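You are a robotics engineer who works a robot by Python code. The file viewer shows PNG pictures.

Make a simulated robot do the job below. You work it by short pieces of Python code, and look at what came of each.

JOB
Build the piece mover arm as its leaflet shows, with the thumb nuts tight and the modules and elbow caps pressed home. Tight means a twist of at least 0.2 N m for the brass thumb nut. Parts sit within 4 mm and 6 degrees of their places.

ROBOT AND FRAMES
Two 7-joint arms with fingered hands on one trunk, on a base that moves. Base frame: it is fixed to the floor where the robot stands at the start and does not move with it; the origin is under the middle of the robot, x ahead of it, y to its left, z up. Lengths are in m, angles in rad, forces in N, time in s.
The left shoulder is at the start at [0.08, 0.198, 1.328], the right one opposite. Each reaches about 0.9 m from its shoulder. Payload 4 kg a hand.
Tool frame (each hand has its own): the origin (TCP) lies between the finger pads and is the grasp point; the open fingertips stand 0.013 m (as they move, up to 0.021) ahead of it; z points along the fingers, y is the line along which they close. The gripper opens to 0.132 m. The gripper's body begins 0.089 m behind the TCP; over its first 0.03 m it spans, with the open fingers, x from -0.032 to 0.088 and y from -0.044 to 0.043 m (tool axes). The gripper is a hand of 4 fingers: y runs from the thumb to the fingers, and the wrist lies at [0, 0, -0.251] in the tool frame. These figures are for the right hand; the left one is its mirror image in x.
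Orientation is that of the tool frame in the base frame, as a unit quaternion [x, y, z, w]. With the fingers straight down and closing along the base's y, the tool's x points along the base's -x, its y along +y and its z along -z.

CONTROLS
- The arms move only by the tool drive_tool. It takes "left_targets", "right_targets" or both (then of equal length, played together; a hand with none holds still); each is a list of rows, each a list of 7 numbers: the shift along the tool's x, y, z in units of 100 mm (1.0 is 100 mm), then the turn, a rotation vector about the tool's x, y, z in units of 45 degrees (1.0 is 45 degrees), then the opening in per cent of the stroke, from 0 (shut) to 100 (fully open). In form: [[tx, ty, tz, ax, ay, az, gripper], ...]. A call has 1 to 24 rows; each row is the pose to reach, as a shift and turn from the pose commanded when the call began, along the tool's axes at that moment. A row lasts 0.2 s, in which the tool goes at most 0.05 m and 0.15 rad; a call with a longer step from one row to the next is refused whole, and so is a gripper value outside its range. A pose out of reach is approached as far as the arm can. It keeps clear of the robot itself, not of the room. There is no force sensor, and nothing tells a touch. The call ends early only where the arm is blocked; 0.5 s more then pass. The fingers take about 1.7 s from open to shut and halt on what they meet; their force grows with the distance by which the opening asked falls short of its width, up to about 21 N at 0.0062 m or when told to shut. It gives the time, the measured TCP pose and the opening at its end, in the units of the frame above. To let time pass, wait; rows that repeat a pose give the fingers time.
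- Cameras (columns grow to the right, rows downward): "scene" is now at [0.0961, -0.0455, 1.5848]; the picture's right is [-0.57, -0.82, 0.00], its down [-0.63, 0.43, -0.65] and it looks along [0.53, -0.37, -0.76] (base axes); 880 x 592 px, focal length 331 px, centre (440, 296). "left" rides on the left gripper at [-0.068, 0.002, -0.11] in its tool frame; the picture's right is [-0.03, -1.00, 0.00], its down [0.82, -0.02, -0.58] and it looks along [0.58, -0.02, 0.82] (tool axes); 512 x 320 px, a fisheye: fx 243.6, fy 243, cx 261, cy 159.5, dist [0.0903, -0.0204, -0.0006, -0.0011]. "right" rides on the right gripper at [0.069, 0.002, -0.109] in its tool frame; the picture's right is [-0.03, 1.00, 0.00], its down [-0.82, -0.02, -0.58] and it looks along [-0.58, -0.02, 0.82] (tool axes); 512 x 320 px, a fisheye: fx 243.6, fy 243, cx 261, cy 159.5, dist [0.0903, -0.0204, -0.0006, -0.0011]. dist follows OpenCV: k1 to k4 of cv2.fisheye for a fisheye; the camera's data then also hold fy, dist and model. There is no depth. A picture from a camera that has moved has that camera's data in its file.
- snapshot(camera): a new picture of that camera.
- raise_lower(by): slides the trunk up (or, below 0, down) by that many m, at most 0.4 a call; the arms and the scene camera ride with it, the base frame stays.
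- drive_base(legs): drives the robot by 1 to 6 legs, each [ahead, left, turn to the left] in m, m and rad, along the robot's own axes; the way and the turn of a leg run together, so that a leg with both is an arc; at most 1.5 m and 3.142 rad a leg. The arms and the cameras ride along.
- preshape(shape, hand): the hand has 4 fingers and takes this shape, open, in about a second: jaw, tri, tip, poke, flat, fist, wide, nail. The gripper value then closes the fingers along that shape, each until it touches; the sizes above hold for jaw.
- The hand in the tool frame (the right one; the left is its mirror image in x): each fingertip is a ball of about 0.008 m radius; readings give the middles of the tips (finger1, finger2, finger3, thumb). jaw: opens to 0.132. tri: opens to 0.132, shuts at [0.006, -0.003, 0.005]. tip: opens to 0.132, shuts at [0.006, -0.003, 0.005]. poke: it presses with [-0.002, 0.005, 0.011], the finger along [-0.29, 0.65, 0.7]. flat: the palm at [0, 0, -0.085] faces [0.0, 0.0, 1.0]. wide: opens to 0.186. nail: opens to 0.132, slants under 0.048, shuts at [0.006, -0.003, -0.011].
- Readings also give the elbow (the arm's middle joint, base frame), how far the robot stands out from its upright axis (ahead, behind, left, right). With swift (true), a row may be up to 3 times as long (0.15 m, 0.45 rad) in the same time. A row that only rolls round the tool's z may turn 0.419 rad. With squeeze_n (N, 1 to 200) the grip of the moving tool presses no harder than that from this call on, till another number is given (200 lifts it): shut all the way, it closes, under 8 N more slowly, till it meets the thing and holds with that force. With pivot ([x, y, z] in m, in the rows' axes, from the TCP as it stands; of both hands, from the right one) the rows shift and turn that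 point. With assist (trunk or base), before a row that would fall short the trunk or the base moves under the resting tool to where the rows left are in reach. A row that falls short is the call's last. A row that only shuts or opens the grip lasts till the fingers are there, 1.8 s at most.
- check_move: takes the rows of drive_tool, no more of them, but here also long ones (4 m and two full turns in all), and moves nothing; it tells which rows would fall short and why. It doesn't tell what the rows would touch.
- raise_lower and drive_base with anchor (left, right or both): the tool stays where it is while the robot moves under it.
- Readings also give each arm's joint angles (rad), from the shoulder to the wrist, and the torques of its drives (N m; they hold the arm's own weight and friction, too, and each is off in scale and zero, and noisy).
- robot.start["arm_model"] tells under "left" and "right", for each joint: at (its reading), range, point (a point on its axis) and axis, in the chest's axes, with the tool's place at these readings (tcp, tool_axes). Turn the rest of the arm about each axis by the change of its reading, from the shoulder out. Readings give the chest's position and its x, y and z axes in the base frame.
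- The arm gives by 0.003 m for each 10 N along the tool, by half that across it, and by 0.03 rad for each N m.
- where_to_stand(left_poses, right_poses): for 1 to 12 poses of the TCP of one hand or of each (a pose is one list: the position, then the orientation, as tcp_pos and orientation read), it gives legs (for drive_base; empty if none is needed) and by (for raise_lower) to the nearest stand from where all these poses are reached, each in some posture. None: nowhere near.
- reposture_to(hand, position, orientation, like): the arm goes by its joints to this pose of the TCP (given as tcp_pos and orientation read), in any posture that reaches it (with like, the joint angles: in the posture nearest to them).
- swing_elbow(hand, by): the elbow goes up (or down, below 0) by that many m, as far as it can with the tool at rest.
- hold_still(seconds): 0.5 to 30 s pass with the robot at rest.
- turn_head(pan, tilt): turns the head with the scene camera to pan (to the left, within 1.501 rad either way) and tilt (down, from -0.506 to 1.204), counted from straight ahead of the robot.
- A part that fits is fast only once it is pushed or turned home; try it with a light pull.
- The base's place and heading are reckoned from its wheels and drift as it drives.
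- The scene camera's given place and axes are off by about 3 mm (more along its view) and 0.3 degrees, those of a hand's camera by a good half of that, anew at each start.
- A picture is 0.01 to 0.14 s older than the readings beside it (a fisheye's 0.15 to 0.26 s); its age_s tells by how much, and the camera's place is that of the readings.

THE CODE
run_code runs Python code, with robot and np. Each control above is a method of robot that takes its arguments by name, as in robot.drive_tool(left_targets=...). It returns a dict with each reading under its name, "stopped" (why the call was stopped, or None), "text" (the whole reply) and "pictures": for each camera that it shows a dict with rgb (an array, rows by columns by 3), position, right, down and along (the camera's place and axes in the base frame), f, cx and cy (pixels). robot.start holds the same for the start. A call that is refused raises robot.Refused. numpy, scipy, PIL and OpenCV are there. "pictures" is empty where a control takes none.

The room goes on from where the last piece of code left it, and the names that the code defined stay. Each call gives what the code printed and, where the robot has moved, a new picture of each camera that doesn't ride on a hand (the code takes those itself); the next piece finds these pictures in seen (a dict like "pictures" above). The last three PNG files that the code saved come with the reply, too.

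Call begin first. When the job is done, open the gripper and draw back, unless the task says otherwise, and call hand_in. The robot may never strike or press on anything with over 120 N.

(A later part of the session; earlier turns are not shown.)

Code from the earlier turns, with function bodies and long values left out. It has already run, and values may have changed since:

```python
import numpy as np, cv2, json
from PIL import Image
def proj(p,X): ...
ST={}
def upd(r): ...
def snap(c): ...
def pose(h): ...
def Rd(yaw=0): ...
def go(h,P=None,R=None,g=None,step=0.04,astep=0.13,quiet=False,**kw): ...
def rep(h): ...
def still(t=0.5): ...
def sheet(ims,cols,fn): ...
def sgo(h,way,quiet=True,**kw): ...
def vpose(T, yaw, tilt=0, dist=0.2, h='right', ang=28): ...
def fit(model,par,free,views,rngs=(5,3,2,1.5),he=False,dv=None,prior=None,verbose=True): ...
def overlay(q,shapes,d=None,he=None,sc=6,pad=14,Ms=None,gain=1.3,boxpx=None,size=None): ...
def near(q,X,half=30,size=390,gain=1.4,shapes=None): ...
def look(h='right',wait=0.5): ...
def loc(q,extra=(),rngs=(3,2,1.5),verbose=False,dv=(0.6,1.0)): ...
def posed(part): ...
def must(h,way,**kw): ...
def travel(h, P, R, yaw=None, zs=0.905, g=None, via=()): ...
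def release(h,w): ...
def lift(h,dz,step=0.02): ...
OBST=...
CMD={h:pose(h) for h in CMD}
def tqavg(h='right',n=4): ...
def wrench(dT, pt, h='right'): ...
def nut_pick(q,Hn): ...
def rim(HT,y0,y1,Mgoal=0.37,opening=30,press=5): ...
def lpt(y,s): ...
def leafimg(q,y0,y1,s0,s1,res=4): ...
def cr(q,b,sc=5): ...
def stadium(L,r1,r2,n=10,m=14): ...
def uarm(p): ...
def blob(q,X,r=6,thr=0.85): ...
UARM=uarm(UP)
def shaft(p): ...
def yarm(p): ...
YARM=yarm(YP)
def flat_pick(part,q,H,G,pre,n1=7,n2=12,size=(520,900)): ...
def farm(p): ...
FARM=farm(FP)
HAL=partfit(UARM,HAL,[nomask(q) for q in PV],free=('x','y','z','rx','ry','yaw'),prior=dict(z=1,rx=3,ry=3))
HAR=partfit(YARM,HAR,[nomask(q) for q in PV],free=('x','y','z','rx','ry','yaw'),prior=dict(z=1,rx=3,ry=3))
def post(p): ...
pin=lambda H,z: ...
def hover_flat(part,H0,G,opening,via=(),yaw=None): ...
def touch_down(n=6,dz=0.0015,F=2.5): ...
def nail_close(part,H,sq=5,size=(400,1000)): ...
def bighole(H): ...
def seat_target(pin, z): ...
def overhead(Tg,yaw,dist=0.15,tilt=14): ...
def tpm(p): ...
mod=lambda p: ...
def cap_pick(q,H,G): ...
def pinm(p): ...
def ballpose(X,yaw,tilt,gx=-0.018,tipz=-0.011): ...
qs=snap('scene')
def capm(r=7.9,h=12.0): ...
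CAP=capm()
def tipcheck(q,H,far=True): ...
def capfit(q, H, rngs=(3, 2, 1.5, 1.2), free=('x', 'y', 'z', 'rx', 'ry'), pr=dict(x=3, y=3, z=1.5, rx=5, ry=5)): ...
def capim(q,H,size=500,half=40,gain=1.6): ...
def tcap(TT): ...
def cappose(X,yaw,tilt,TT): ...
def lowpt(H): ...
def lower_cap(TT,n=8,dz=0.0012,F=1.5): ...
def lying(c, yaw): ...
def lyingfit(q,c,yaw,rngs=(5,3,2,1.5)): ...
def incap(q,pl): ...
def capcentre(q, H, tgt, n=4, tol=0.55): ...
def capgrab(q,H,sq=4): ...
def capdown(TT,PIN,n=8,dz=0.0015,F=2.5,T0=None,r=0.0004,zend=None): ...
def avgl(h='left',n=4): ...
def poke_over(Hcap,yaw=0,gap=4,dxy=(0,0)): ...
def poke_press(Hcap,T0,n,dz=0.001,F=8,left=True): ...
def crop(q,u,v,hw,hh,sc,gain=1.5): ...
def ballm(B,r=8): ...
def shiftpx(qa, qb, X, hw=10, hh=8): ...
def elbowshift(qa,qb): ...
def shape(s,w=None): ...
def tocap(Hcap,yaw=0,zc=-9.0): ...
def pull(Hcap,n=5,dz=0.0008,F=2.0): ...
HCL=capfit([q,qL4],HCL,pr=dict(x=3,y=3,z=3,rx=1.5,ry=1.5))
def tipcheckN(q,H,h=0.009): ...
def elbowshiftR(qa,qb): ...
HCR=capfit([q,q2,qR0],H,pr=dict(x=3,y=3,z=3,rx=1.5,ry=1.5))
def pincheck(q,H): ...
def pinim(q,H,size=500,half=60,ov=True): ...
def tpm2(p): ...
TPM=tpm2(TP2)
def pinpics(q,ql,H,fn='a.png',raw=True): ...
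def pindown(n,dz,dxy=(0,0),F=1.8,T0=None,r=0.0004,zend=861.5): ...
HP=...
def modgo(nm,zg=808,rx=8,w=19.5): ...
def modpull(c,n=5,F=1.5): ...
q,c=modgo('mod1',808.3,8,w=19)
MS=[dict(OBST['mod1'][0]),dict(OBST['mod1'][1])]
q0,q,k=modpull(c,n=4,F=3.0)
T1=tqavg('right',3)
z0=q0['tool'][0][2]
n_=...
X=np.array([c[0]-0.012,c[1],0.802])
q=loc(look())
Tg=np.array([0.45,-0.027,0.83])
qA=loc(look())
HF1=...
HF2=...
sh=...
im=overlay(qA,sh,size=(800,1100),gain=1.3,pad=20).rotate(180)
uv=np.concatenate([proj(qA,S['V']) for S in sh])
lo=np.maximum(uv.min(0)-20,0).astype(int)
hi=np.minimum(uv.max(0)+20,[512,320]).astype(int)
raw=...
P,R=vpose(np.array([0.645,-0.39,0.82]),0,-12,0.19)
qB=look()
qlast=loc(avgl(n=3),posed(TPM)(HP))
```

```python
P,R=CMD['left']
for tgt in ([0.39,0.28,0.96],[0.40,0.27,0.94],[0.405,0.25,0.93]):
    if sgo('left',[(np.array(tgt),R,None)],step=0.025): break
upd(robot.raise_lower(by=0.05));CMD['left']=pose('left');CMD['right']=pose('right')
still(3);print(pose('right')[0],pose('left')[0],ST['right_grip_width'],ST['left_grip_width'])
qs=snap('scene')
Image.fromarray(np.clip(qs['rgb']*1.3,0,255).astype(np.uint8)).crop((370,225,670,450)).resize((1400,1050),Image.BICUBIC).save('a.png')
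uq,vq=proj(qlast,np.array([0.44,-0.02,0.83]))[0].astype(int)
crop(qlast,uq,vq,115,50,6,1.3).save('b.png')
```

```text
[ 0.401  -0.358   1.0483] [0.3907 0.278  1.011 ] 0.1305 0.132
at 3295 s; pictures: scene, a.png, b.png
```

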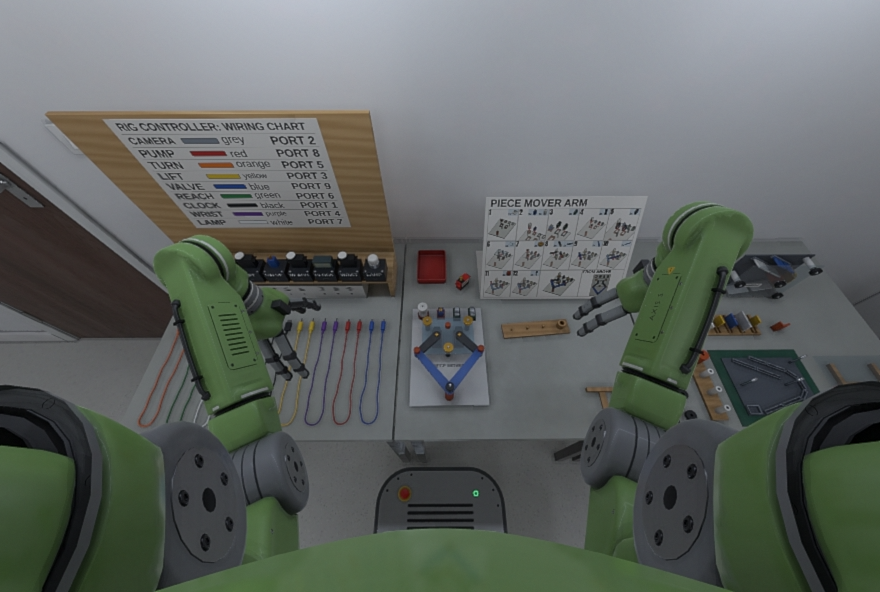

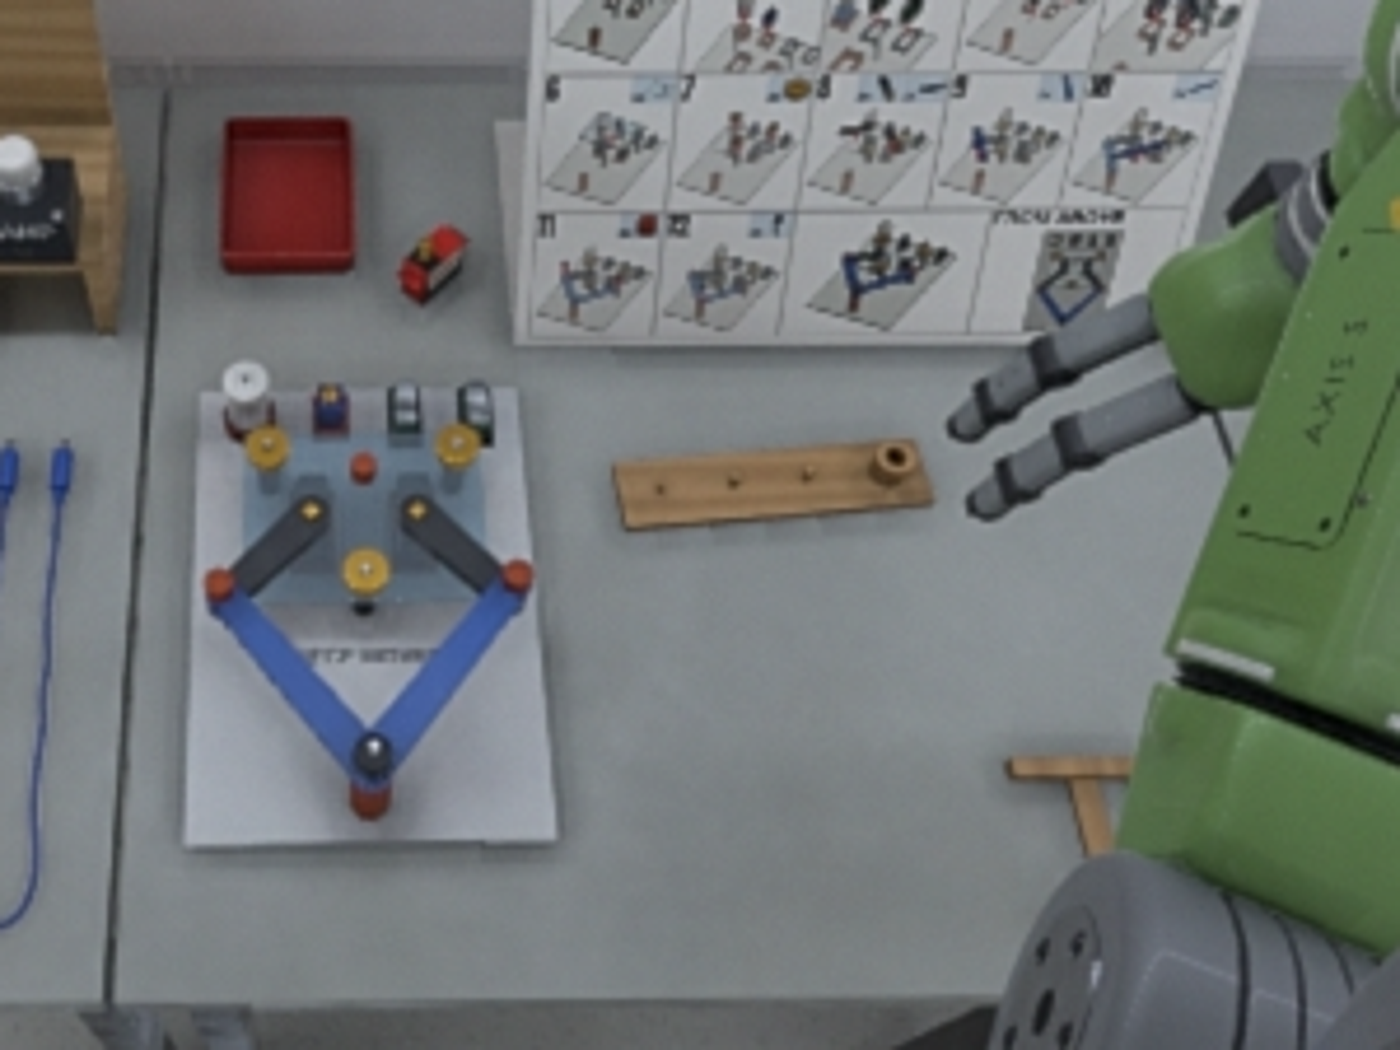

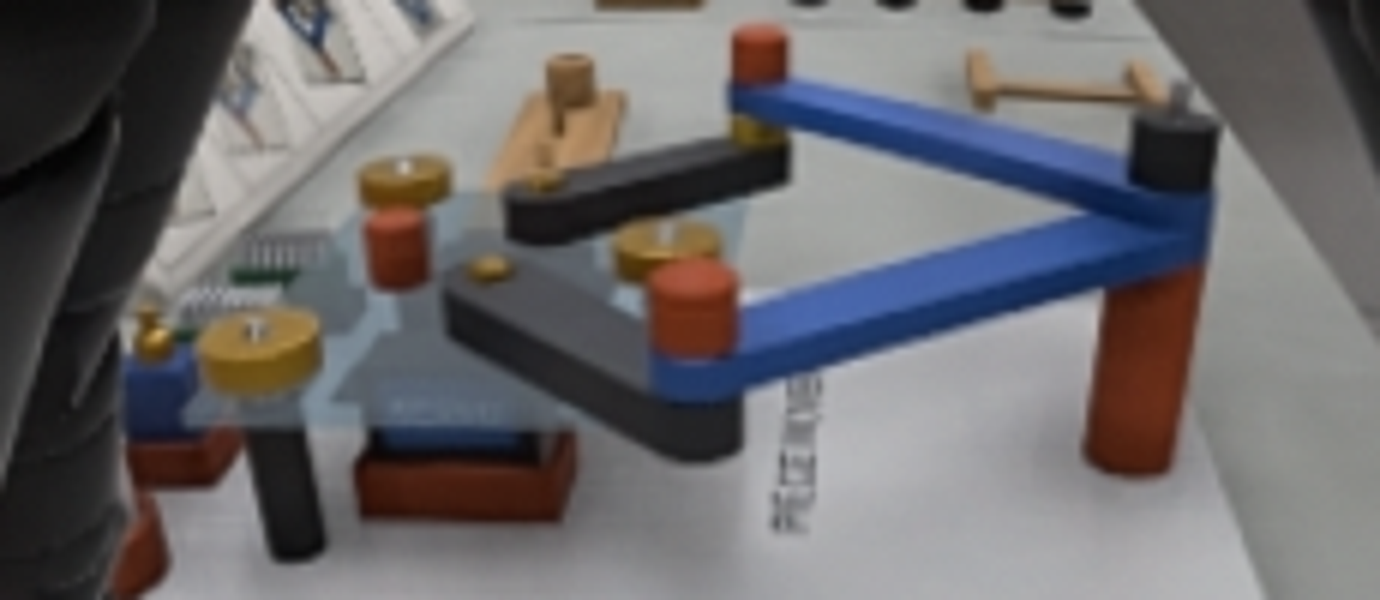

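Request:
hand_in()

```text
Handed in.
```

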